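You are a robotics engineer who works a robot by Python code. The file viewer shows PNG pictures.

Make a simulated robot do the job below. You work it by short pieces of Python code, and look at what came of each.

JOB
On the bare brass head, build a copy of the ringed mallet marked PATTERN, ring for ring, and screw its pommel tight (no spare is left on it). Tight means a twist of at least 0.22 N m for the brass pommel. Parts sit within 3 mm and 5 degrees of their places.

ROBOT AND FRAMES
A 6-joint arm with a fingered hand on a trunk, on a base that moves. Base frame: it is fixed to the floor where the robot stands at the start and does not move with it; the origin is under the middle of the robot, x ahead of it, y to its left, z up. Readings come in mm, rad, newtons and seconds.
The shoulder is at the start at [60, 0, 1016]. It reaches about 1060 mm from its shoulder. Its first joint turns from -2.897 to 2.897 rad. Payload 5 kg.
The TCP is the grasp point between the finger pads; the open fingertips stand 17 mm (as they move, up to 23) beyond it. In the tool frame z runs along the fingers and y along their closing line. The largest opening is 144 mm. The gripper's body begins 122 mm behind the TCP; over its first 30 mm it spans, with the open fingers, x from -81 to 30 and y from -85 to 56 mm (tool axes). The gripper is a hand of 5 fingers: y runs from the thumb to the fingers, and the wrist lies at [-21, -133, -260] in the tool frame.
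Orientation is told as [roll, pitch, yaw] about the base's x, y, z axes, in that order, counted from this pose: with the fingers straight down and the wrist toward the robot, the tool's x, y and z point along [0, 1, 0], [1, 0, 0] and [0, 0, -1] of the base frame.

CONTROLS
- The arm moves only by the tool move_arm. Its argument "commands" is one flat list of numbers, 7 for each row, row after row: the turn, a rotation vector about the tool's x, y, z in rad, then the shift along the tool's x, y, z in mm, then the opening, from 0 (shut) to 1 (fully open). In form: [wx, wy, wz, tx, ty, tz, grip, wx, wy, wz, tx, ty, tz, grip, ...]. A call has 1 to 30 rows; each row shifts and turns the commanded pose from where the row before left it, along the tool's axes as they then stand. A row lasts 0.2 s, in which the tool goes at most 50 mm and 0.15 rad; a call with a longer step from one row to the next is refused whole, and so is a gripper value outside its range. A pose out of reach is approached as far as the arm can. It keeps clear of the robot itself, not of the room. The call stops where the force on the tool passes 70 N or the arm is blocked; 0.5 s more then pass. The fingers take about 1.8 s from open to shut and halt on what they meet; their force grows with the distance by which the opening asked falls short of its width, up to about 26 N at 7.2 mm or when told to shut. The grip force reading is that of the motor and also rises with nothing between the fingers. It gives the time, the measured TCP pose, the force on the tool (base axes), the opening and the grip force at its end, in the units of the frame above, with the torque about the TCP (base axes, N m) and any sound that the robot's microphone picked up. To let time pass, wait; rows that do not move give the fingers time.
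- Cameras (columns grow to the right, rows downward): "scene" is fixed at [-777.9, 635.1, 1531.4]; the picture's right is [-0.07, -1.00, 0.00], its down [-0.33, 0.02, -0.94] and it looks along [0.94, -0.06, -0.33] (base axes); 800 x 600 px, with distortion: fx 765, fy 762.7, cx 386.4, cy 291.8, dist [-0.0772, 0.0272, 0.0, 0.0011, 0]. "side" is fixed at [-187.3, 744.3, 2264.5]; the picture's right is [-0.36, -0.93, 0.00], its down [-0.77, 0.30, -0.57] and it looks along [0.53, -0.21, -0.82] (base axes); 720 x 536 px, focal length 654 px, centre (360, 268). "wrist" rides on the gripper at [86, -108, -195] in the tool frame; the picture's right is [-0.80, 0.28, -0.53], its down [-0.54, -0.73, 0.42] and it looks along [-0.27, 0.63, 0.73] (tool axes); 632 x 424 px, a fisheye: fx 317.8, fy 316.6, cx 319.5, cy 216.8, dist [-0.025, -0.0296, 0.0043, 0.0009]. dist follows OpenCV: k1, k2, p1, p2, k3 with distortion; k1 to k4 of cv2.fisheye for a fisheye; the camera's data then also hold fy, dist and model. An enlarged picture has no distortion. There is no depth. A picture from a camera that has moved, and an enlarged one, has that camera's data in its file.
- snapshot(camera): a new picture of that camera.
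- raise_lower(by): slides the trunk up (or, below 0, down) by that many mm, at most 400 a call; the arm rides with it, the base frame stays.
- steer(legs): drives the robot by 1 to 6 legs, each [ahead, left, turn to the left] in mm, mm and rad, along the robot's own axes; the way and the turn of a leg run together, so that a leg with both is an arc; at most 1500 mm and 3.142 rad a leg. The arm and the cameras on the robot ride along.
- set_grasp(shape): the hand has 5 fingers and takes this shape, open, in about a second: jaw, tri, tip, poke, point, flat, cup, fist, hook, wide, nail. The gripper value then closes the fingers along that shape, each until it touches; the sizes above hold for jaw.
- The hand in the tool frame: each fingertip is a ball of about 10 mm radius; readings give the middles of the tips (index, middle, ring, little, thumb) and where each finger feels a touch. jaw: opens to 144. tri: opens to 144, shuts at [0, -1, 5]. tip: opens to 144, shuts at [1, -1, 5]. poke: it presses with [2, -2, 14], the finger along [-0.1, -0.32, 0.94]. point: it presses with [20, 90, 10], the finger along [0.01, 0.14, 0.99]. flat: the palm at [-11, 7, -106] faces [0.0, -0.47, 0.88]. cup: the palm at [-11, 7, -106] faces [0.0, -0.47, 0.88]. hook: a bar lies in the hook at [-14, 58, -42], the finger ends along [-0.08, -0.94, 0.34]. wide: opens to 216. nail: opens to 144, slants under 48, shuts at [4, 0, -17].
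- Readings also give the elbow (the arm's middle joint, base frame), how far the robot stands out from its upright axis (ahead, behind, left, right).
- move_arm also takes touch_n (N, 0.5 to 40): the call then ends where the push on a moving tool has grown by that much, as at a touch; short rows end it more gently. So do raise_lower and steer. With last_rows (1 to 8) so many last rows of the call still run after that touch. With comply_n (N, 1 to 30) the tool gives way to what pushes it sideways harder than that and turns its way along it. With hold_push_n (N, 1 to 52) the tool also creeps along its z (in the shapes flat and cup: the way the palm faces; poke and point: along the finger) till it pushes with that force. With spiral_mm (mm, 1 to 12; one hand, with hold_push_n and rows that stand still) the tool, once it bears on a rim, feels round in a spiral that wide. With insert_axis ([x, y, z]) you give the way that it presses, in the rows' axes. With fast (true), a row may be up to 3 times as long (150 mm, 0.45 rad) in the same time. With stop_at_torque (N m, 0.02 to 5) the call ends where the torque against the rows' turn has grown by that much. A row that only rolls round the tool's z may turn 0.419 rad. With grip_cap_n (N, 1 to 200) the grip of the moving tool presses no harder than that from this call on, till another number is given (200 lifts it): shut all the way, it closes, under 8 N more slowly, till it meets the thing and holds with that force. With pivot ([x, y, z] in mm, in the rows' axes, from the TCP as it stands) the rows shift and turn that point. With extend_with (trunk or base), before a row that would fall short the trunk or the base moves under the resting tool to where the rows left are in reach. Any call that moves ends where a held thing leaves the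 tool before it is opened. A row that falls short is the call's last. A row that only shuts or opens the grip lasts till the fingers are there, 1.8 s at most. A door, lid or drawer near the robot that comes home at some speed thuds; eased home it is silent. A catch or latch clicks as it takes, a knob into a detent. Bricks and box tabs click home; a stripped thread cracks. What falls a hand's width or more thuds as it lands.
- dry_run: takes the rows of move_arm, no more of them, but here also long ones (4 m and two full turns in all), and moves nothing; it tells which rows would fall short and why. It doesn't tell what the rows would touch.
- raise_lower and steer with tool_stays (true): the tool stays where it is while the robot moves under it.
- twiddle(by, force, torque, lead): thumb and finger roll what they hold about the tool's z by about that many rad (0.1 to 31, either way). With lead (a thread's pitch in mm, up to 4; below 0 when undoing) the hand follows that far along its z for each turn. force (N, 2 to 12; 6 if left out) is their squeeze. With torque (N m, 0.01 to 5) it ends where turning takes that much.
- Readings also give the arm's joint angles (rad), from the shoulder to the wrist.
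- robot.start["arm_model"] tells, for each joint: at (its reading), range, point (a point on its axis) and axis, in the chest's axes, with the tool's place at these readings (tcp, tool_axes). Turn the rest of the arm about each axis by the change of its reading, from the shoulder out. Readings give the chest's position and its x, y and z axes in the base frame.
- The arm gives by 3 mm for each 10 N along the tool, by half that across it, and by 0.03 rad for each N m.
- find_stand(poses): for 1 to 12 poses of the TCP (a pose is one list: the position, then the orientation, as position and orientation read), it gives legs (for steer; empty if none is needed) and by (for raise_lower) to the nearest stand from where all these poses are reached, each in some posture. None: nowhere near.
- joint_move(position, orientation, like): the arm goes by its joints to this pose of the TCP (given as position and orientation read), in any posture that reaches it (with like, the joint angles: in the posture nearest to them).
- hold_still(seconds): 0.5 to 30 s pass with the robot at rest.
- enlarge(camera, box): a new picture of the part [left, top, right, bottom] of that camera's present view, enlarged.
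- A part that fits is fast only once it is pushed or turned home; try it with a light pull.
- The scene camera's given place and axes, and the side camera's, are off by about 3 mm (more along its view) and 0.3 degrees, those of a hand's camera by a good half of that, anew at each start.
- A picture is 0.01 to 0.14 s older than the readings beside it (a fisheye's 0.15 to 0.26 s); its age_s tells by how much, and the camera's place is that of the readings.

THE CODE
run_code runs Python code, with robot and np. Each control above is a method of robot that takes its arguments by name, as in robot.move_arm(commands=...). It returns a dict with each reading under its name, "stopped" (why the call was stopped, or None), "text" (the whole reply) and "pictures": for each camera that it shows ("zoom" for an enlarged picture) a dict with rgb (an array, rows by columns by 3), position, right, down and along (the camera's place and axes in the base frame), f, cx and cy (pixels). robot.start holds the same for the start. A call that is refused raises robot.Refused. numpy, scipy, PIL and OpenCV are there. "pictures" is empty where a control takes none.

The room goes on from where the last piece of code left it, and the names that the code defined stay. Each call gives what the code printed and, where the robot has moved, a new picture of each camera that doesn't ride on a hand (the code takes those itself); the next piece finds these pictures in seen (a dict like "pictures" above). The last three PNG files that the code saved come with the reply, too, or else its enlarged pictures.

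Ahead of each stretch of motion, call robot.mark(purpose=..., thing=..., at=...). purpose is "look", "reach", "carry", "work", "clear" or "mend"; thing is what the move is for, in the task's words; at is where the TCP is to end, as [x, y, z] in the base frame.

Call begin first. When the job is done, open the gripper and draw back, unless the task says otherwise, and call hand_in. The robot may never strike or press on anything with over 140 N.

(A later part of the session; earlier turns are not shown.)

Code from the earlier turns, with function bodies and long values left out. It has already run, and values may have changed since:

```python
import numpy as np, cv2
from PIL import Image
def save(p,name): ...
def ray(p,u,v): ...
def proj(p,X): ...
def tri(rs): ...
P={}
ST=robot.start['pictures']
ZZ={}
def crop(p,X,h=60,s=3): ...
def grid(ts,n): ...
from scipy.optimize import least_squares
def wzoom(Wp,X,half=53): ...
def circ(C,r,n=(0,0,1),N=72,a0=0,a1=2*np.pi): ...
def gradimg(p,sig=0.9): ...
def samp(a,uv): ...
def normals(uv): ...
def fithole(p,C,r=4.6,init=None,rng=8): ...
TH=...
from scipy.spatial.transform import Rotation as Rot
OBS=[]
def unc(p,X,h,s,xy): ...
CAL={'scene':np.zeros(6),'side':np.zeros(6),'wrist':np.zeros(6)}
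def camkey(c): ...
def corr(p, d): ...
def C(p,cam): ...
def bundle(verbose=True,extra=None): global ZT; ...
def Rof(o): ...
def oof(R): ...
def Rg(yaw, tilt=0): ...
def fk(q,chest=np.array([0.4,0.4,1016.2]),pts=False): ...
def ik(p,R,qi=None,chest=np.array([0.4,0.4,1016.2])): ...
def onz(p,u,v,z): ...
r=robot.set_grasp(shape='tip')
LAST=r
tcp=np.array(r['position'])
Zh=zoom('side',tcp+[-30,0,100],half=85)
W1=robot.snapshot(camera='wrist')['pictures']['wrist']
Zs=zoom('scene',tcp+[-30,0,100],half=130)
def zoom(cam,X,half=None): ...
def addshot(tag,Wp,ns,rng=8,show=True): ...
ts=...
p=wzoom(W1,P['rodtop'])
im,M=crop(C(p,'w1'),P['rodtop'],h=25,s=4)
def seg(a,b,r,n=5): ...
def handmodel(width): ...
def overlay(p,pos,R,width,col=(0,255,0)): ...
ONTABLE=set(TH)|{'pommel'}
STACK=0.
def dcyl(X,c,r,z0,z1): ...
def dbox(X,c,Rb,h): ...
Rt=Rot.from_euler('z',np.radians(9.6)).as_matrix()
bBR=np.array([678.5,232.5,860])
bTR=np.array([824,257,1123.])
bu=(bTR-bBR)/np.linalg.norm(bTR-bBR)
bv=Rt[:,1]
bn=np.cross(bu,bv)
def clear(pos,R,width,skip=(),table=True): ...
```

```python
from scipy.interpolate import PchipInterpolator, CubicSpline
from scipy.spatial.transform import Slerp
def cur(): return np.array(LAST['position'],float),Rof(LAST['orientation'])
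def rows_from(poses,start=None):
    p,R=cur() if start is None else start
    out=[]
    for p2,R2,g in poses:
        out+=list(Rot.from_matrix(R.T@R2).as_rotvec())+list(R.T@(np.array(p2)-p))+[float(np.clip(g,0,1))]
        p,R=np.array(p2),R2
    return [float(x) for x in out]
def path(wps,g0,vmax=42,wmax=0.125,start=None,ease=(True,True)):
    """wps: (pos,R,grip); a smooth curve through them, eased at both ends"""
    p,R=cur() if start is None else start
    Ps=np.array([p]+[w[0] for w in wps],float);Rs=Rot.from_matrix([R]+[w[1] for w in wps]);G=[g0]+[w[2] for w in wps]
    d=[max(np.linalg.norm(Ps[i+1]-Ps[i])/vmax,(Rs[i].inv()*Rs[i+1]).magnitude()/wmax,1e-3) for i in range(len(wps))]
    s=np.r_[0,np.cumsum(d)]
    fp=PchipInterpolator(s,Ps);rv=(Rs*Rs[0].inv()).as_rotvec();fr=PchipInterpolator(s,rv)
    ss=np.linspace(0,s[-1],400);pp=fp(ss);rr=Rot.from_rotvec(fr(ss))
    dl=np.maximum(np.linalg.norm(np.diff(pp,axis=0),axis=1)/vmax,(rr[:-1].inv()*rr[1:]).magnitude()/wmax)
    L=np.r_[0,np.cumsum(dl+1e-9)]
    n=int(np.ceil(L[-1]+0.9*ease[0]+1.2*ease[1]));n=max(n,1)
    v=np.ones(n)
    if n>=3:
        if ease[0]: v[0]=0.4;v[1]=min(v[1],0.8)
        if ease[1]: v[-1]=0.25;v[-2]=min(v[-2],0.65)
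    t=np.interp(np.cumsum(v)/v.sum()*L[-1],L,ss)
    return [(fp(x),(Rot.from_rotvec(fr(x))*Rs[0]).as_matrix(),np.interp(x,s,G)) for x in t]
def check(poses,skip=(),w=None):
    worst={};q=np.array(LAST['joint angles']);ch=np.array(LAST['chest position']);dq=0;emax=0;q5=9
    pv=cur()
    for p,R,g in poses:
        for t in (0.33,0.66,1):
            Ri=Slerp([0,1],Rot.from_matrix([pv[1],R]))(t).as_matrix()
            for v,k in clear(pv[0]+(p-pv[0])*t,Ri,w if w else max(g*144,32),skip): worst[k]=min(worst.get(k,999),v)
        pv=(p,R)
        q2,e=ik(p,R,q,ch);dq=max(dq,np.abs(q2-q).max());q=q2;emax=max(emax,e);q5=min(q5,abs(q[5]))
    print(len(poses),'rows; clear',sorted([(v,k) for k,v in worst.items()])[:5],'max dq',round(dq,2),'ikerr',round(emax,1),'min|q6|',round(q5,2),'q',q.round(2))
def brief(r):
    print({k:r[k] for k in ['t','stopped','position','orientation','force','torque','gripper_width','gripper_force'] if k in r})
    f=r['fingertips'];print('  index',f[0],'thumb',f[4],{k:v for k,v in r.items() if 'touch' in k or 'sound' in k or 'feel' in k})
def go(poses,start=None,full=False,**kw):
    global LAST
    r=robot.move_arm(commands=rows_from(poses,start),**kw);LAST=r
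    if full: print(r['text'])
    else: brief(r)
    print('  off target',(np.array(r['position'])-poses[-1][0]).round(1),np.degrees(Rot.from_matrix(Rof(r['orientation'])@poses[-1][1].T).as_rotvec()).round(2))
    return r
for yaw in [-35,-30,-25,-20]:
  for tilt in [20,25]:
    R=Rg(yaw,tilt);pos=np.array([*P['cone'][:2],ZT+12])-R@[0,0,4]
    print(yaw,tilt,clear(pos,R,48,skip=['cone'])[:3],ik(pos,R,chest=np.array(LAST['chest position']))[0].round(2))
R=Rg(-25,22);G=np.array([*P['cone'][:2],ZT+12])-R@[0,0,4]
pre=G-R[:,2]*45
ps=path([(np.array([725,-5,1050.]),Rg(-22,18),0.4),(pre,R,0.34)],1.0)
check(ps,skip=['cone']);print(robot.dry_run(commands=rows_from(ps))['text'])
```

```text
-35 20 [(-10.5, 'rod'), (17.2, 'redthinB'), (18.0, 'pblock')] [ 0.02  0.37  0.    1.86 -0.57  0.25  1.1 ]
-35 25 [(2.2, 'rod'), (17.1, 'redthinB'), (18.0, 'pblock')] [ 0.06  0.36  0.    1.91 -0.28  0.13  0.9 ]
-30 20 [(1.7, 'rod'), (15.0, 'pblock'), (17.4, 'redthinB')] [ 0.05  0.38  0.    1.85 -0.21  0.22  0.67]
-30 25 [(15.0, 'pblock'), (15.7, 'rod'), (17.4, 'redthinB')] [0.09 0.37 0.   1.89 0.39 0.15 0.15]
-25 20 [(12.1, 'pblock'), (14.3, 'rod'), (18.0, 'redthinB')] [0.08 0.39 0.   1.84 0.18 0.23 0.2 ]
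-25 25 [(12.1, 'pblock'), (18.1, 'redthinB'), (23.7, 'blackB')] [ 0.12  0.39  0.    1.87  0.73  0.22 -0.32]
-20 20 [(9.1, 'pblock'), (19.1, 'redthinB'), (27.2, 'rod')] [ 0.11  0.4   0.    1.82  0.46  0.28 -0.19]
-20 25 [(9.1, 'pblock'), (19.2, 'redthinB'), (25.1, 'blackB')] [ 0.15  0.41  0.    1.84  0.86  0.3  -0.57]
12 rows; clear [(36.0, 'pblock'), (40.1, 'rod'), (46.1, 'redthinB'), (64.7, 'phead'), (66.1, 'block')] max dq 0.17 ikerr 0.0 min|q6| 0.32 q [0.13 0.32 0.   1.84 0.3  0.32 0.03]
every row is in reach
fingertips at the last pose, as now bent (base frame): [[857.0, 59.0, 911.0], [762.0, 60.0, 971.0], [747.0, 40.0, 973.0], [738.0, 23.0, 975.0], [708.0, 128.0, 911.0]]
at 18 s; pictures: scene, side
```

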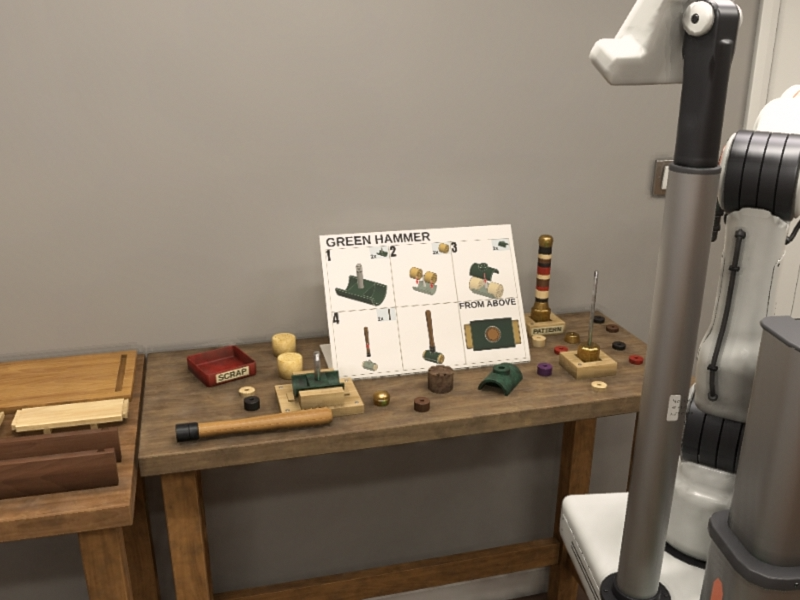

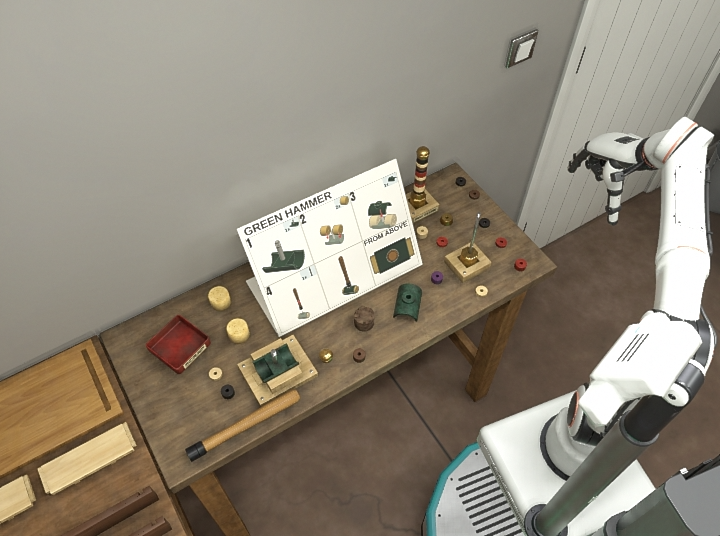

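```python
_hm=handmodel
def handmodel(width):
    return np.vstack([_hm(width),[[-21,-133,-262,70]]])
for yaw in [-25,-20,-15]:
    R=Rg(yaw,23);pos=np.array([*P['cone'][:2],ZT+12])-R@[0,0,4];print(yaw,clear(pos,R,48,skip=['cone'])[:3])
R=Rg(-19,23);G=np.array([*P['cone'][:2],ZT+12])-R@[0,0,4]
pre=G-R[:,2]*40
ps=path([(np.array([725,-5,1050.]),Rg(-17,18),0.36),(pre,R,0.34)],1.0)
check(ps,skip=['cone'])
robot.mark(purpose='reach',thing='brass cone (collar) for the bare head',at=[float(x) for x in G])
r=go(ps,full=True)
def wshot(name='b.png',s=1.6):
    Wp=robot.snapshot(camera='wrist')['pictures']['wrist']
    if name: Image.fromarray(cv2.resize(np.asarray(Wp['rgb']).astype(np.uint8),None,fx=s,fy=s,interpolation=cv2.INTER_CUBIC)).save(name)
    return Wp
W2=wshot()
pos,Rc=cur()
Zs=zoom('scene',pos+[-60,-30,90],half=110);Zd=zoom('side',pos+[-60,-30,90],half=85)
Image.fromarray(np.hstack([Zs['rgb'],overlay(C(Zs,'scene'),pos,Rc,48)])).save('a.png')
Image.fromarray(np.hstack([Zd['rgb'],overlay(C(Zd,'side'),pos,Rc,48)])).save('c.png')
```

```text
-25 [(5.2, 'rod'), (12.1, 'pblock'), (18.1, 'redthinB')]
-20 [(9.1, 'pblock'), (17.8, 'rod'), (19.2, 'redthinB')]
-15 [(6.2, 'pblock'), (20.6, 'redthinB'), (23.9, 'rod')]
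13 rows; clear [(29.3, 'pblock'), (44.3, 'redthinB'), (46.6, 'rod'), (59.7, 'phead'), (61.6, 'blackB')] max dq 0.13 ikerr 0.0 min|q6| 0.39 q [ 0.17  0.35  0.    1.81  0.59  0.39 -0.37]
t: 21.4
position: [785.8, 91.6, 907.8]
orientation: [0.397, 0.003, -0.328]
force: [0.6, -0.2, 0.8]
torque: [-0.08, 0.04, 0.0]
gripper_width: 50.3
gripper_force: 0.1
shape: tip
fingertips: [[1.2, 35.8, 5.4], [-11.8, -6.7, -67.3], [-34.9, -10.5, -79.4], [-52.3, -10.8, -88.9], [-0.5, -35.9, 4.1]]
joint angles: [0.166, 0.351, 0.0, 1.805, 0.576, 0.393, -0.368]
elbow: [260.8, 81.8, 1335.1]
joints allow a turn about the tool's z of: [0.0, 0.0]
trunk travel left (down, up): [-425.0, 165.0]
robot x, y, heading: [47.2, 106.9, 0.004]
stands out: [806.0, 319.0, 319.0, 319.0]
chest position: [46.8, 105.9, 1016.2]
chest axes: [[1.0, 0.0018, -0.0012], [-0.0018, 1.0, -0.0002], [0.0012, 0.0002, 1.0]]
  off target [ 1.4 -0.3 -1.2] [-0.18  0.24  0.21]
at 21 s; pictures: scene, side, b.png, a.png, c.png
```

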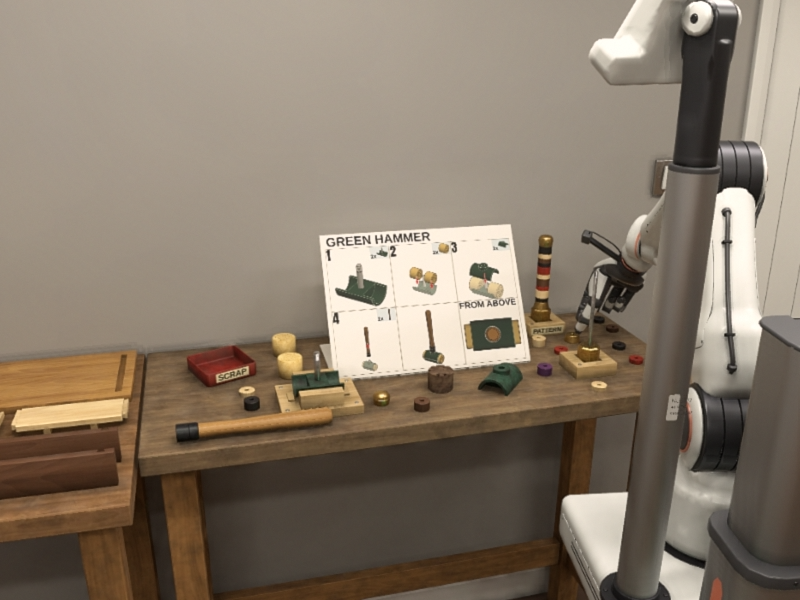

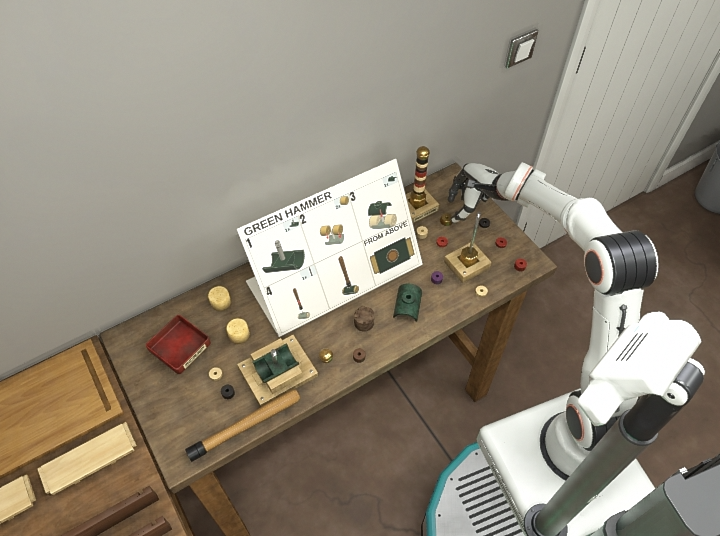

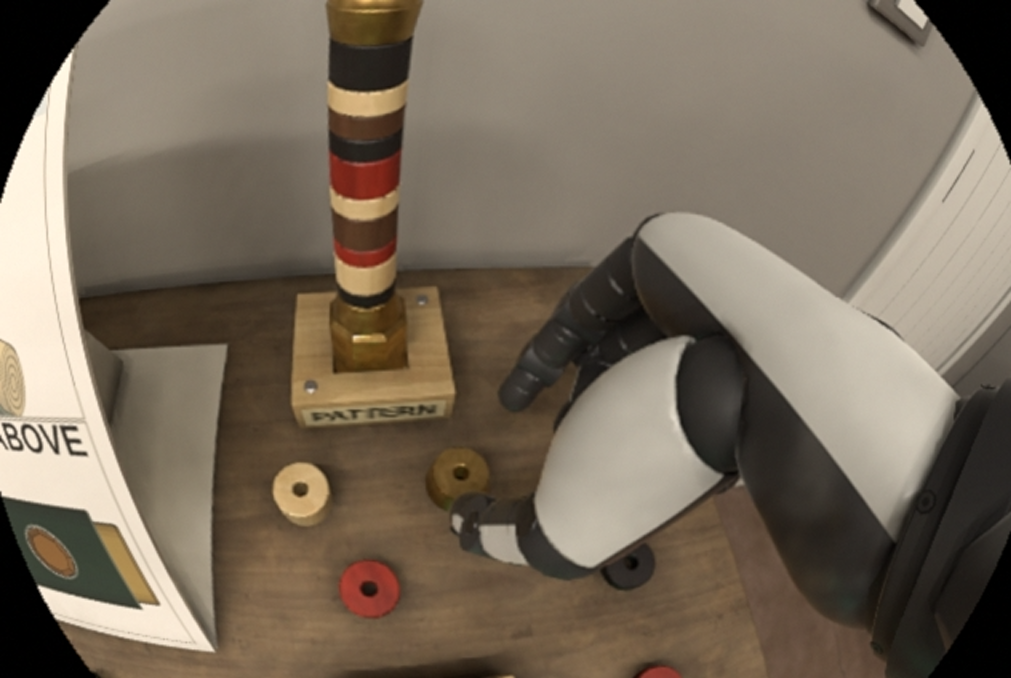

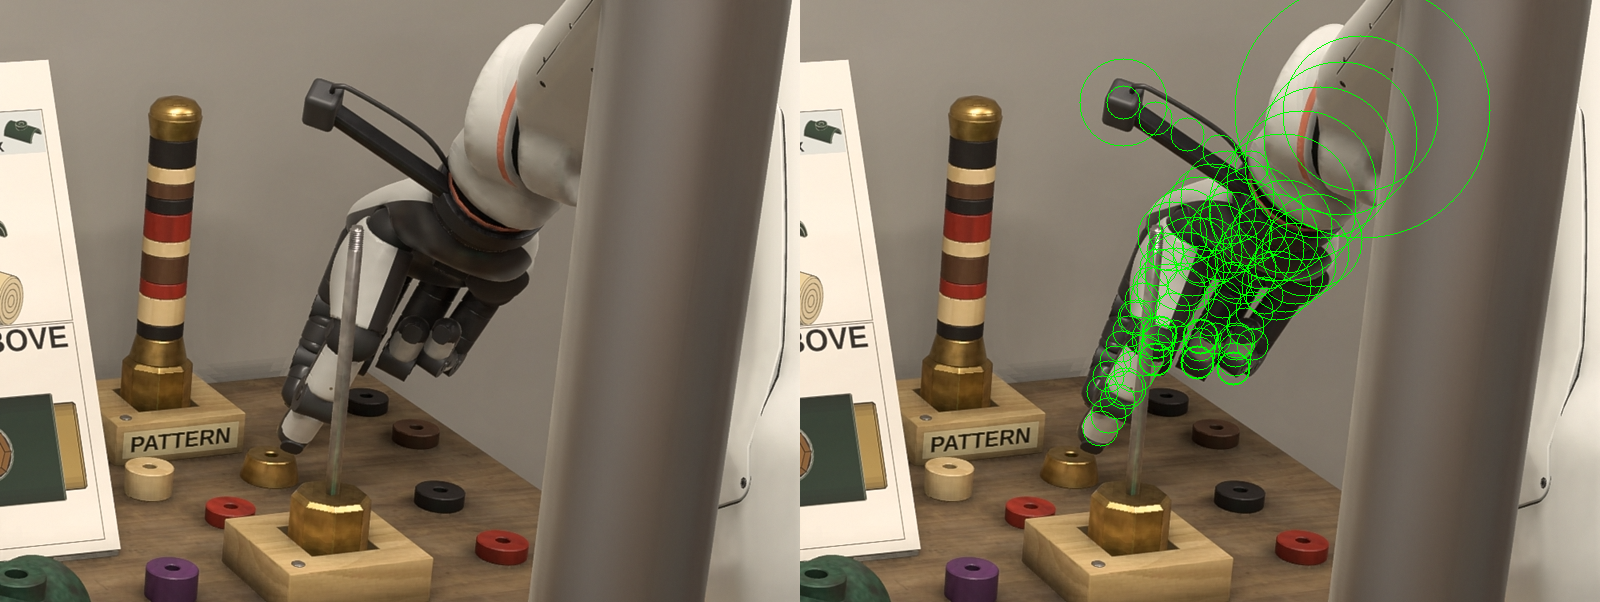

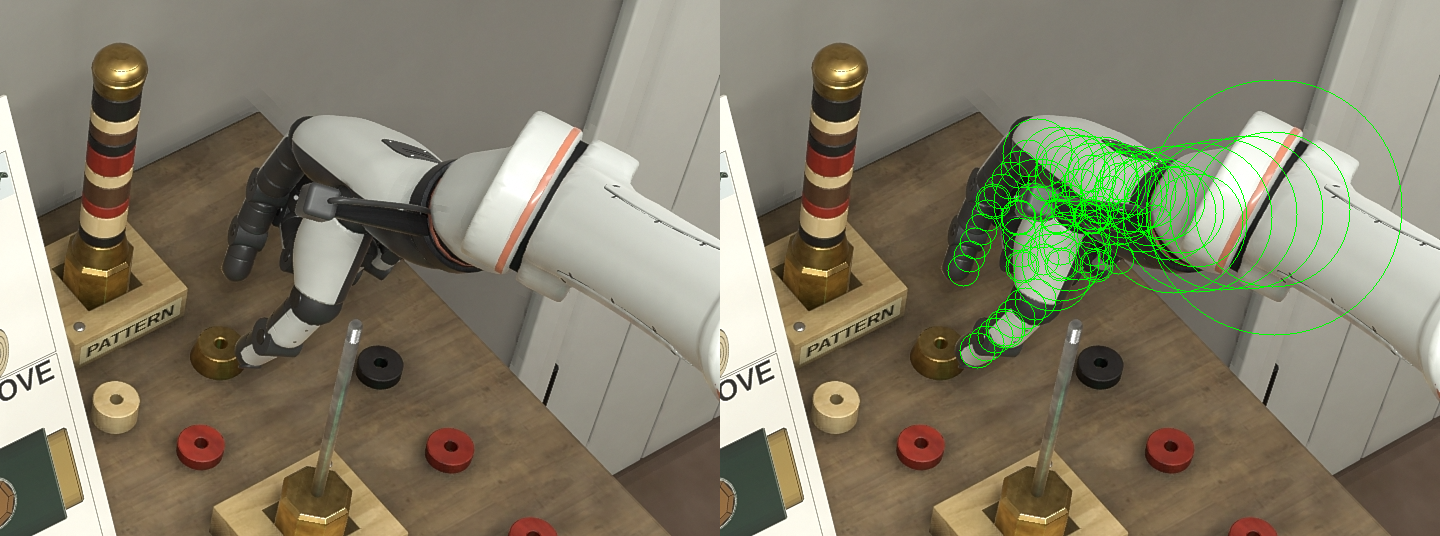

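```python
ts=addshot('w2',W2,['cone','creamthick','redthinB','blackB'],rng=30)
Image.fromarray(grid(ts,4)).save('a.png')
ft=np.array(LAST['fingertips']);tips=pos+ft[[0,4]]@Rc.T
ts=[]
ZT2={}
for cam in ['scene','side','w2']:
    for i in range(2):
        p=zoom(cam,tips[i]) if cam!='w2' else wzoom(W2,tips[i]);ZT2[cam,i]=p
        pc=C(p,cam);h={'scene':70,'side':70,'w2':200}[cam];s_=3 if h==70 else 1
        u,v=proj(pc,tips[i])[0];sc=420/(2*h)
        M=np.array([[sc,0,-sc*(u-h)],[0,sc,-sc*(v-h)]]);im=cv2.warpAffine(np.asarray(p['rgb']).astype(np.uint8),M,(420,420),flags=cv2.INTER_CUBIC)
        im=(255*(im/255.)**0.7).astype(np.uint8)
        cv2.circle(im,(210,210),int(10*sc*p['f']/((tips[i]-pc['position'])@pc['along'])),(0,255,0),1);ts.append(im)
Image.fromarray(grid([ts[i] for i in (0,2,4,1,3,5)],3)).save('b.png')
```

```text
cone [ 2.4 10.3] 4.28 0.43 True
creamthick [-1.7  7.4] 4.28 0.48 True
redthinB [-1.1 11.6] 4.28 0.46 True
blackB [ 5.3 13.7] 4.28 0.42 False
at 21 s; pictures: a.png, b.png
```

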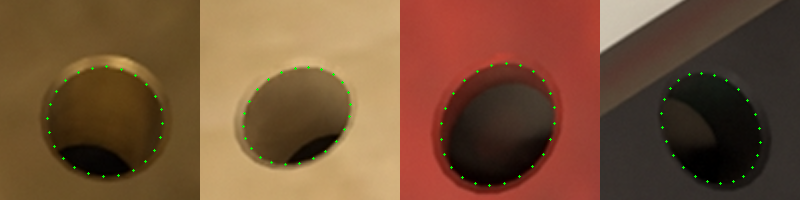

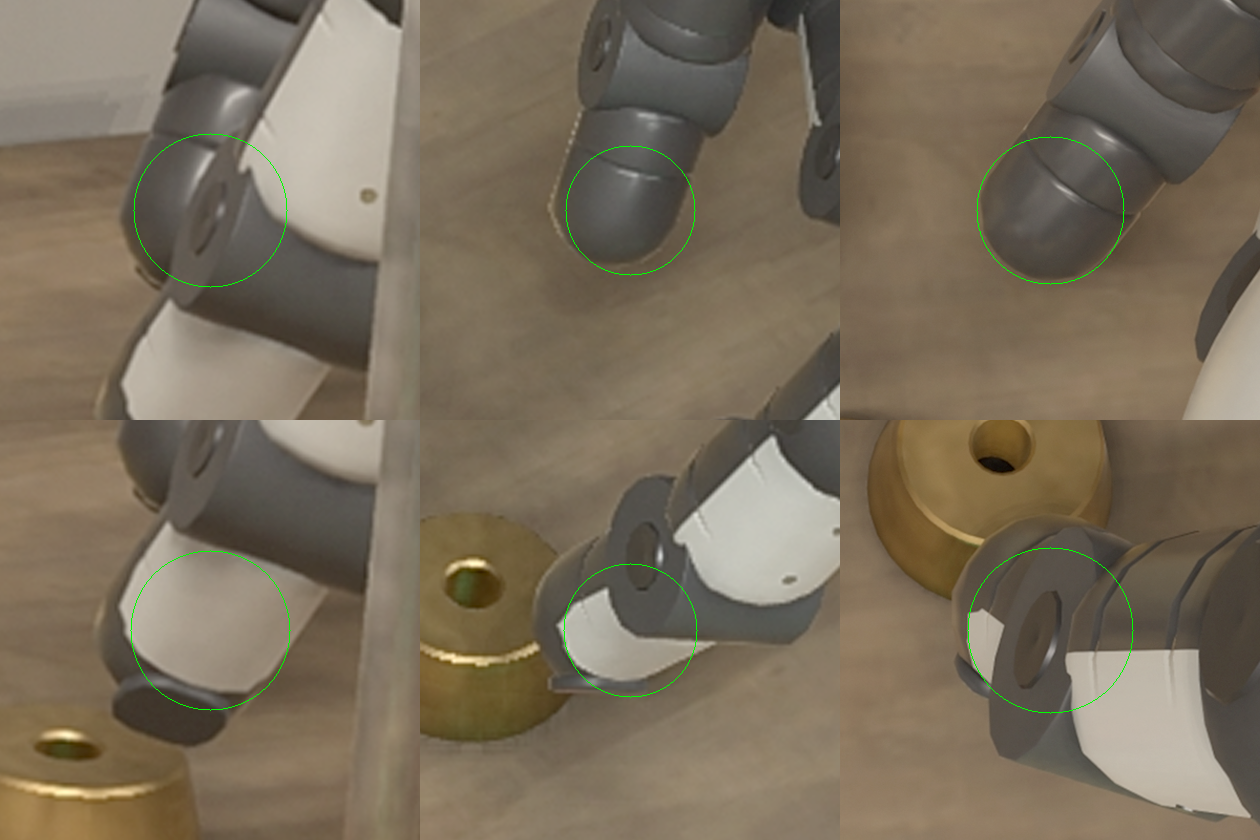

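```python
def tipobs(cam,i,h,xy,sd):
    p=ZT2[cam,i];u,v=proj(C(p,cam),tips[i])[0];sc=420/(2*h)
    OBS.append(dict(n='tip',X=tips[i].copy(),cam=cam,p=p,uv=np.array([u+(xy[0]-210)/sc,v+(xy[1]-210)/sc]),sd=sd))
tipobs('w2',0,200,(212,209),3);tipobs('side',0,70,(200,203),1.5)
p=ZZ['blackB','w2'];OBS.append(dict(n='blackB',cam='w2',p=p,uv=proj(C(p,'w2'),P['blackB'])[0]+[5.3,13.7],sd=1.2))
for o in OBS:
    if o['cam']=='w2' and o['n']!='tip': o['sd']=1.5
def bundle(verbose=True,extra=None):
    global ZT,SHOT
    ns=sorted({o['n'] for o in OBS if 'X' not in o})
    shots=sorted({o['cam'] for o in OBS if camkey(o['cam'])=='wrist'})
    x0=np.concatenate([CAL['scene'],CAL['side'],CAL['wrist'],[ZT,10,18,16],np.zeros(6*len(shots)),np.concatenate([P[n] for n in ns])])
    i0=22+6*len(shots)
    def res(x):
        cal={'scene':x[0:6],'side':x[6:12],'wrist':x[12:18]};zt,t1,t2,t3=x[18:22]
        X={n:x[i0+3*i:i0+3+3*i] for i,n in enumerate(ns)}
        r=[]
        for o in OBS:
            d=cal[camkey(o['cam'])]
            if o['cam'] in shots:
                j=22+6*shots.index(o['cam']);d=d+x[j:j+6]
            r+=list((proj(corr(o['p'],d),o['X'] if 'X' in o else X[o['n']])[0]-o['uv'])/o['sd'])
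        for c,(a,b) in {'scene':(.004,3),'side':(.004,3),'wrist':(.0022,1.5)}.items():
            r+=list(cal[c][:3]/a)+list(cal[c][3:]/np.array([b,b,1.6*b]))
        for j,sn in enumerate(shots):
            d=x[22+6*j:28+6*j];k=4 if sn=='w0' else 1; r+=list(d[:3]/.0012/k)+list(d[3:]/.5/k)
        for n in ns:
            if n in TH: r.append((X[n][2]-zt-{10:t1,18:t2,17:t3}[TH[n]])/0.2)
        r+=[(t1-10)/.2,(t2-18)/.2,(t3-16)/.5]
        r+=list((X['rodtop'][:2]-X['rodbase'][:2])/1.0)
        if extra: r+=extra(X,zt)
        return np.array(r)
    s=least_squares(res,x0,x_scale='jac',loss='soft_l1',f_scale=2)
    x=s.x;CAL['scene'],CAL['side'],CAL['wrist']=x[0:6],x[6:12],x[12:18];ZT=x[18]
    cov=np.linalg.inv(s.jac.T@s.jac);sd=np.sqrt(np.diag(cov))
    for i,n in enumerate(ns):
        P[n]=x[i0+3*i:i0+3+3*i]
        if verbose: print(n,P[n].round(1),sd[i0+3*i:i0+3+3*i].round(1))
    print('table,thick',x[18:22].round(2),'rms',np.sqrt(np.mean(s.fun[:2*len(OBS)]**2)).round(2),'max',np.abs(s.fun[:2*len(OBS)]).max().round(1))
    for c in CAL: print(c,np.degrees(CAL[c][:3]).round(2),CAL[c][3:].round(1))
    SHOT={sn:x[22+6*j:28+6*j] for j,sn in enumerate(shots)}
    for sn,d in SHOT.items(): print(sn,np.degrees(d[:3]).round(2),d[3:].round(1))
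    return s
s=bundle()
r=robot.hold_still(seconds=0.5);brief(r);LAST=r
```

```text
blackA [899.3   9.  868.5] [1.3 0.7 1.8]
blackB [738.8  16.2 868.6] [1.2 0.7 1.8]
blackthick [509.2 799.5 876.5] [1.7 1.2 1.8]
brownthick [485.6 483.8 876.5] [1.3 0.8 1.8]
brownthin [841.2  -4.9 868.5] [1.3 0.7 1.8]
cone [787.2 108.2 874.5] [1.2 0.6 1.9]
creamthick [768.9 191.1 876.6] [1.2 0.6 1.8]
creamthinA [543.4 127.4 868.5] [1.1 0.7 1.8]
creamthinB [565.5 814.5 868.5] [1.7 1.2 1.8]
purple [620.4 216.3 876.5] [1.1 0.6 1.8]
redthick [577.2  -3.7 876.5] [1.1 0.8 1.8]
redthinA [662.4   6.2 868.5] [1.1 0.8 1.8]
redthinB [722.6 152.5 868.5] [1.1 0.6 1.8]
rodbase [632.9 122.6 915.2] [1.2 0.7 1.8]
rodtop [ 632.9  122.7 1075. ] [1.2 0.7 1.6]
table,thick [858.52  10.02  17.99  15.94] rms 0.26 max 1.3
scene [0.12 0.1  0.  ] [ 0.6 -1.2  2.6]
side [ 0.01 -0.04  0.06] [ 0.6 -4.4  1.6]
wrist [-0.02 -0.05 -0.25] [-0.4  1.  -1.7]
w0 [-0.02  0.05  0.11] [0.6 0.1 1. ]
w1 [-0.02 -0.02 -0.03] [-0.3  0.2 -0.4]
w2 [ 0.02  0.01 -0.03] [ 0.2 -0.1  0.3]
{'t': 21.9, 'stopped': None, 'position': [785.8, 92.5, 906.9], 'orientation': [0.397, 0.003, -0.328], 'force': [-0.2, -0.3, 0.1], 'torque': [-0.01, 0.01, 0.02], 'gripper_width': 50.3, 'gripper_force': 0.1}
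  index [1.2, 35.8, 5.4] thumb [-0.5, -35.9, 4.1] {}
at 22 s; pictures: scene, side
```

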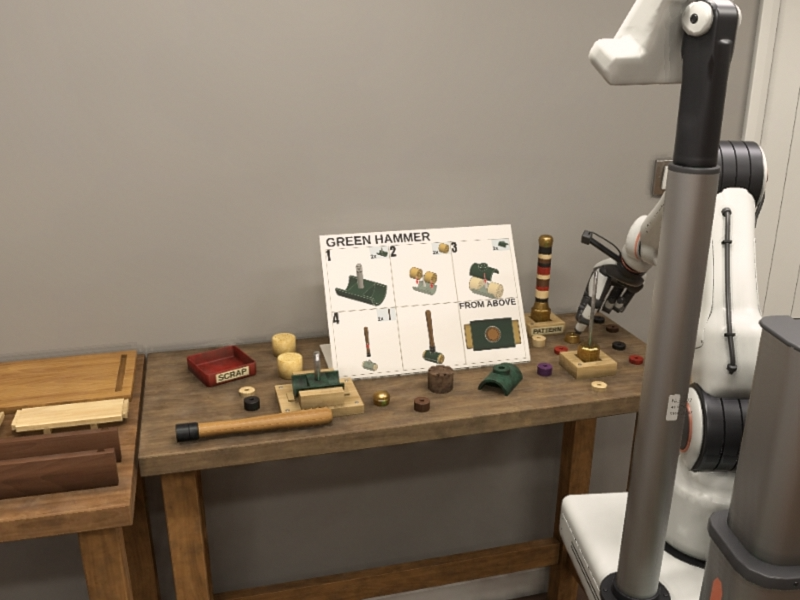

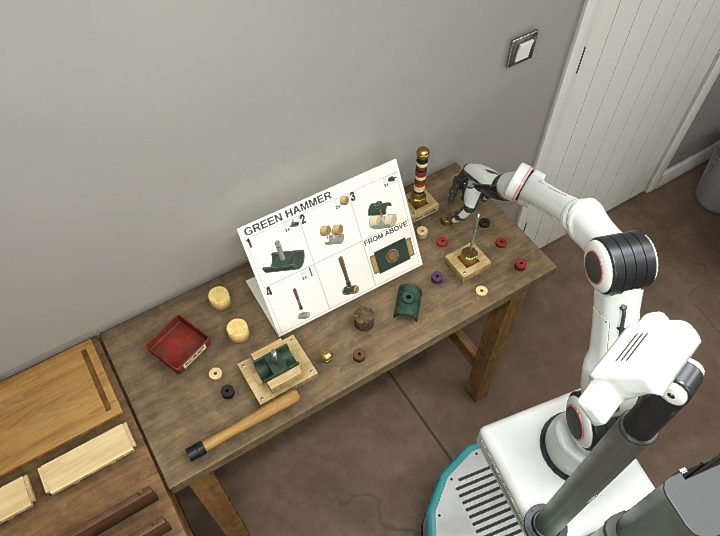

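```python
print(W2['position'],pos+Rc@[86,-108,-195],cur()[0]+cur()[1]@[86,-108,-195])
BALL=np.array([0.4,0,4.8])
R=Rg(-19,23)
def at(xy,z,R,b=BALL): return np.array([xy[0],xy[1],z])-R@b
c=P['cone']
ps=[(at(c[:2]-R[:2,2]*14,ZT+33,R),R,0.33),(at(c[:2]-R[:2,2]*2,ZT+23,R),R,0.33),(at(c,ZT+18,R),R,0.33)]+[(at(c,ZT+h,R),R,0.33) for h in (15,13,11,9,7.5)]
check(ps,skip=['cone'])
r=go(ps,touch_n=2.5,full=True)
pos,Rc=cur();print('ball',pos+Rc@BALL)
W3=wshot(None);save(wzoom(W3,pos+Rc@BALL,half=70),'a.png');save(zoom('side',pos),'b.png');save(zoom('scene',pos),'c.png')
```

```text
[ 684.3  130.8 1121.3] [ 685.42415376  129.89142416 1121.20912897] [ 685.42415376  130.79142416 1120.30912897]
8 rows; clear [(10.5, 'pblock'), (19.6, 'redthinB'), (19.7, 'rod'), (24.5, 'blackB'), (26.4, 'table')] max dq 0.06 ikerr 0.0 min|q6| 0.3 q [ 0.14  0.4   0.    1.84  0.77  0.3  -0.5 ]
t: 24.2
position: [786.7, 106.6, 878.1]
orientation: [0.407, -0.001, -0.335]
force: [0.5, 0.1, 0.7]
torque: [0.0, 0.06, 0.02]
gripper_width: 49.0
gripper_force: 0.1
shape: tip
fingertips: [[-0.2, 33.6, 5.8], [-11.8, -6.7, -67.3], [-34.9, -10.5, -79.4], [-51.3, -11.2, -88.6], [-0.2, -34.9, 4.2]]
touch: [-, -, -, -, [-7.6, -37.6, 16.4]]
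joint angles: [0.14, 0.386, 0.0, 1.841, 0.737, 0.309, -0.464]
elbow: [275.2, 82.6, 1328.9]
joints allow a turn about the tool's z of: [0.0, 0.0]
trunk travel left (down, up): [-425.0, 165.0]
robot x, y, heading: [47.2, 106.9, 0.004]
stands out: [806.0, 319.0, 319.0, 319.0]
chest position: [46.9, 105.9, 1016.1]
chest axes: [[1.0, 0.0018, -0.0012], [-0.0018, 1.0, -0.0002], [0.0012, 0.0002, 1.0]]
stopped in row 6: the force on the tool changed by as much as was asked; the commanded pose now lies on the row's line, as far along as the tool got
  off target [0.2 0.5 7.8] [ 0.28 -0.16 -0.19]
ball [787.44947593 108.73999154 873.85044449]
at 24 s; pictures: scene, side, a.png, b.png, c.png
```

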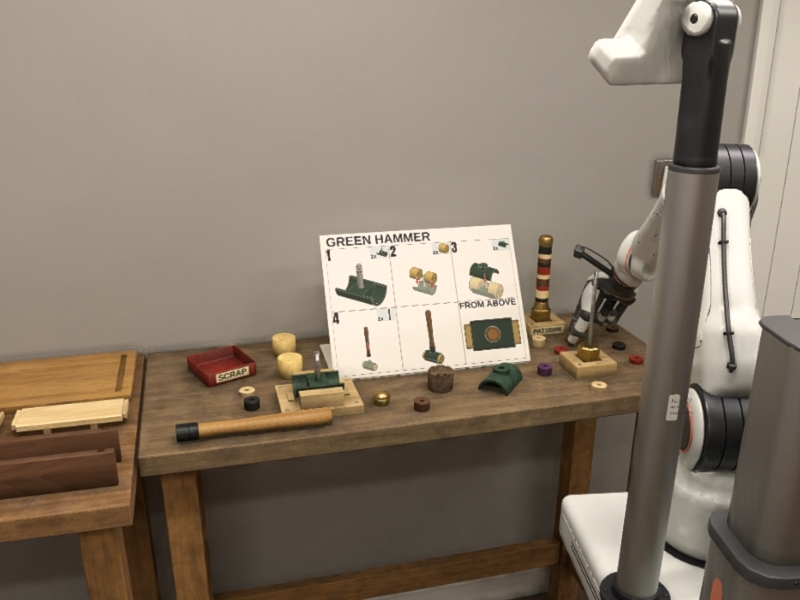

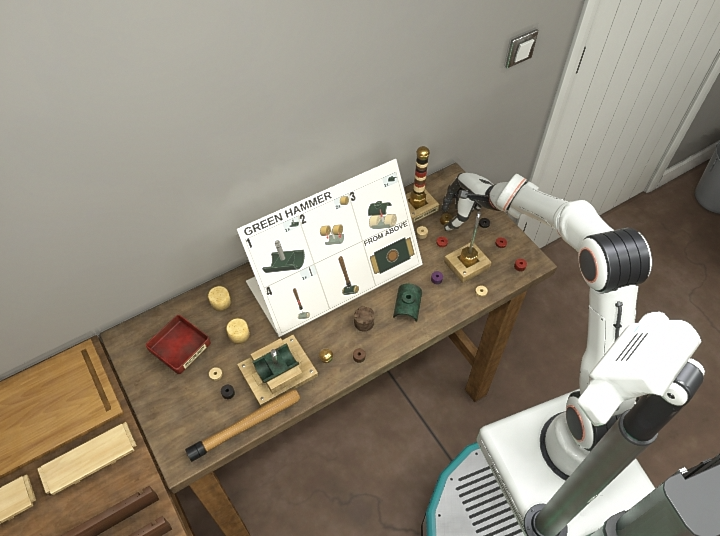

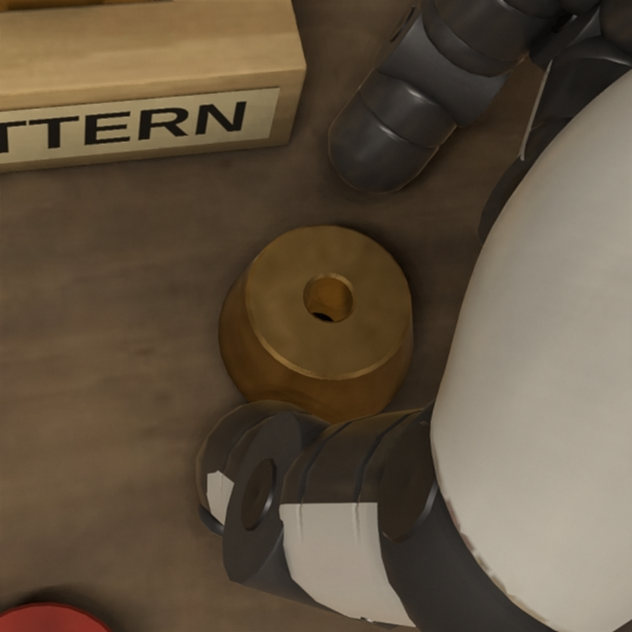

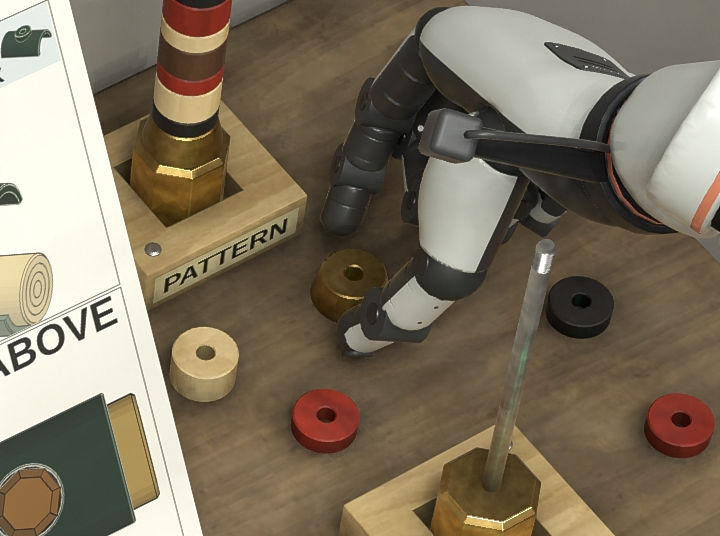

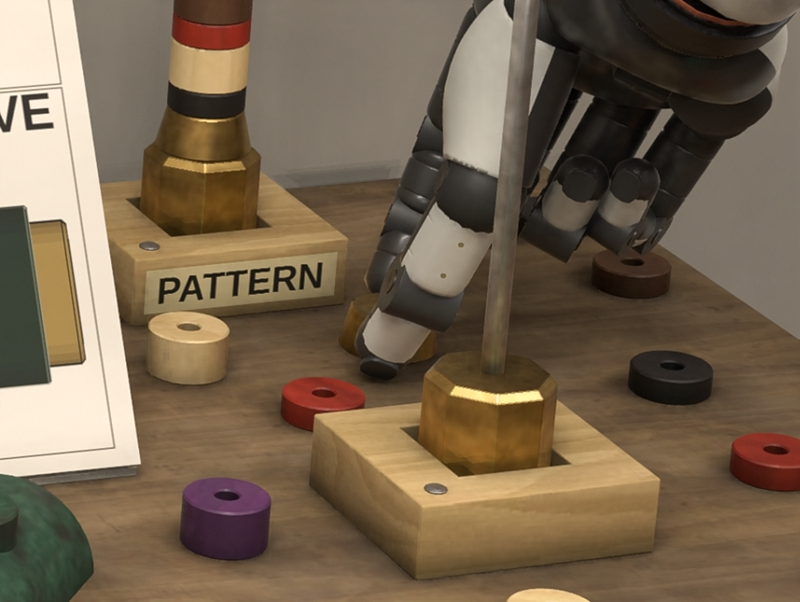

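```python
print(r['touch'], pos+Rc@np.array(r['touch'][4]))
ts=addshot('w3',W3,['cone','creamthick','redthinB'],rng=15)
for o in OBS:
    if o['cam']=='w3': o['sd']=1.5
EX=lambda X,zt:[(zt-860.0)/0.5]
s=bundle(extra=EX)
p=C(ZZ['cone','w3'],'w3');uv=[o['uv'] for o in OBS if o['cam']=='w3' and o['n']=='cone'][0]
Xc=onz(p,*uv,ZT+16);print('cone',Xc,'in tool',(Xc-[0,0,2]-pos)@Rc)
print(W3['position'],pos+Rc@[86,-108,-195], W2['position'])
print((np.array(ST['wrist']['position'])-robot.start['position'])@Rof(robot.start['orientation']),(W3['position']-pos)@Rc)
```

```text
[None, None, None, None, [-7.6, -37.6, 16.4]] [751.0470999  118.49571987 859.99357674]
cone [ 5.  11.9] 4.2 0.23 False
creamthick [1.1 8.3] 4.2 0.47 True
redthinB [ 2.  10.1] 4.2 0.47 True
blackA [898.3   9.5 869.9] [0.7 0.5 0.5]
blackB [738.   16.7 870. ] [0.6 0.5 0.5]
blackthick [508.6 798.9 877.9] [1.5 1.2 0.5]
brownthick [485.1 483.7 877.9] [1.  0.8 0.5]
brownthin [840.2  -4.4 869.9] [0.6 0.5 0.5]
cone [786.3 108.6 875.8] [0.6 0.4 0.6]
creamthick [768.1 191.3 877.9] [0.6 0.5 0.5]
creamthinA [542.9 127.7 869.9] [0.7 0.5 0.5]
creamthinB [564.8 813.9 869.9] [1.5 1.2 0.5]
purple [619.7 216.5 877.9] [0.7 0.5 0.5]
redthick [576.6  -3.2 877.9] [0.7 0.5 0.5]
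redthinA [661.7   6.7 869.9] [0.6 0.5 0.5]
redthinB [721.8 152.7 869.9] [0.6 0.5 0.5]
rodbase [632.2 123.  916.5] [0.8 0.5 0.7]
rodtop [ 632.2  123.1 1076.2] [0.7 0.5 0.6]
table,thick [859.91  10.01  17.98  15.93] rms 0.26 max 1.3
scene [ 0.12  0.11 -0.  ] [ 0.7 -1.9  3.6]
side [ 0.01 -0.03  0.05] [ 0.8 -4.4  2.3]
wrist [-0.02 -0.04 -0.25] [-0.7  0.5 -2.8]
w0 [-0.03  0.05  0.11] [0.6 0.1 1. ]
w1 [-0.03 -0.02 -0.04] [-0.2  0.3 -0.4]
w2 [-0.01  0.01 -0.04] [0.3 0.2 0.1]
w3 [ 0.03 -0.01  0.01] [-0.2 -0.5  0.1]
Traceback (most recent call last):
  File "code20", line 8, in <module>
    p=C(ZZ['cone','w3'],'w3');uv=[o['uv'] for o in OBS if o['cam']=='w3' and o['n']=='cone'][0]
                                 ~~~~~~~~~~~~~~~~~~~~~~~~~~~~~~~~~~~~~~~~~~~~~~~~~~~~~~~~~~~^^^
IndexError: list index out of range
at 24 s; pictures: 099_zoom.png, 100_zoom.png, 101_zoom.png
```

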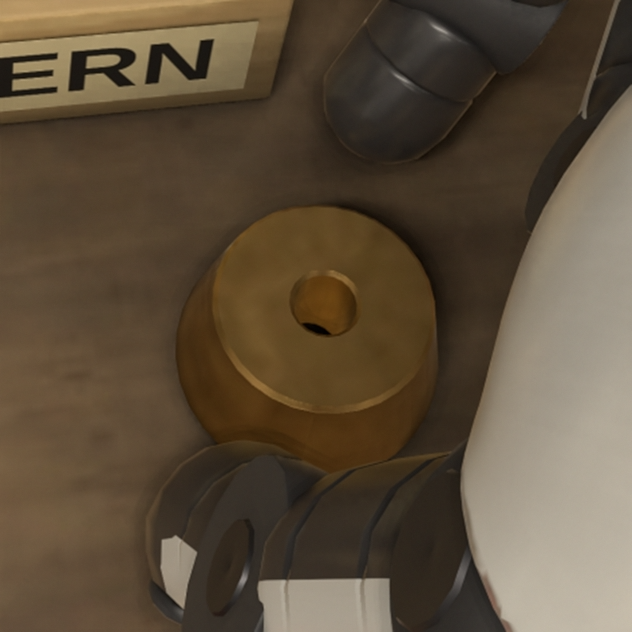

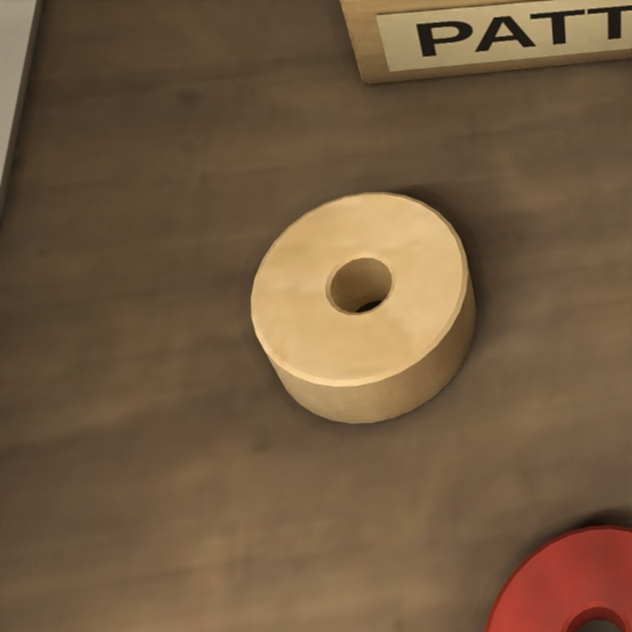

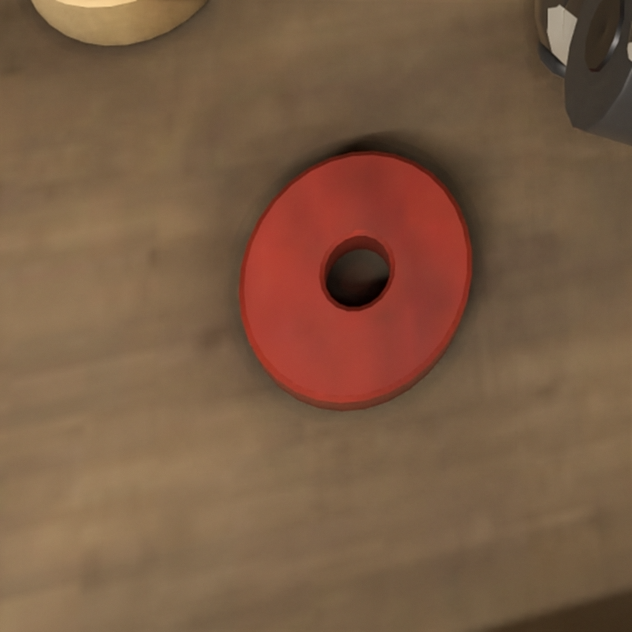

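```python
r=robot.move_arm(commands=[0,0,0,0,0,0,0.0],grip_cap_n=12);LAST=r;print(r['text'])
pos,Rc=cur()
W4=wshot(None);Zc=wzoom(W4,pos+Rc@BALL,half=53);save(Zc,'a.png')
```

```text
t: 26.8
position: [786.3, 106.4, 878.7]
orientation: [0.407, -0.002, -0.337]
force: [-0.6, 0.0, -0.3]
mean force: [-0.15, 0.1, 0.51]
torque: [-0.04, 0.03, 0.02]
gripper_width: 24.3
gripper_force: 12.0
shape: tip
fingertips: [[0.9, 20.1, 6.3], [-12.4, -4.0, -83.8], [-35.9, -7.4, -93.4], [-51.6, -8.0, -100.1], [0.3, -24.4, 4.1]]
touch: [[0.8, 12.7, 6.7], -, -, -, [-2.4, -17.2, 5.7]]
joint angles: [0.14, 0.382, 0.0, 1.845, 0.738, 0.307, -0.466]
elbow: [271.1, 82.7, 1328.3]
joints allow a turn about the tool's z of: [0.0, 0.0]
trunk travel left (down, up): [-425.0, 165.0]
robot x, y, heading: [47.2, 106.9, 0.004]
stands out: [794.0, 319.0, 319.0, 319.0]
chest position: [47.0, 105.9, 1016.1]
chest axes: [[1.0, 0.0017, -0.0013], [-0.0017, 1.0, -0.0002], [0.0013, 0.0002, 1.0]]
at 27 s; pictures: scene, side, a.png
```

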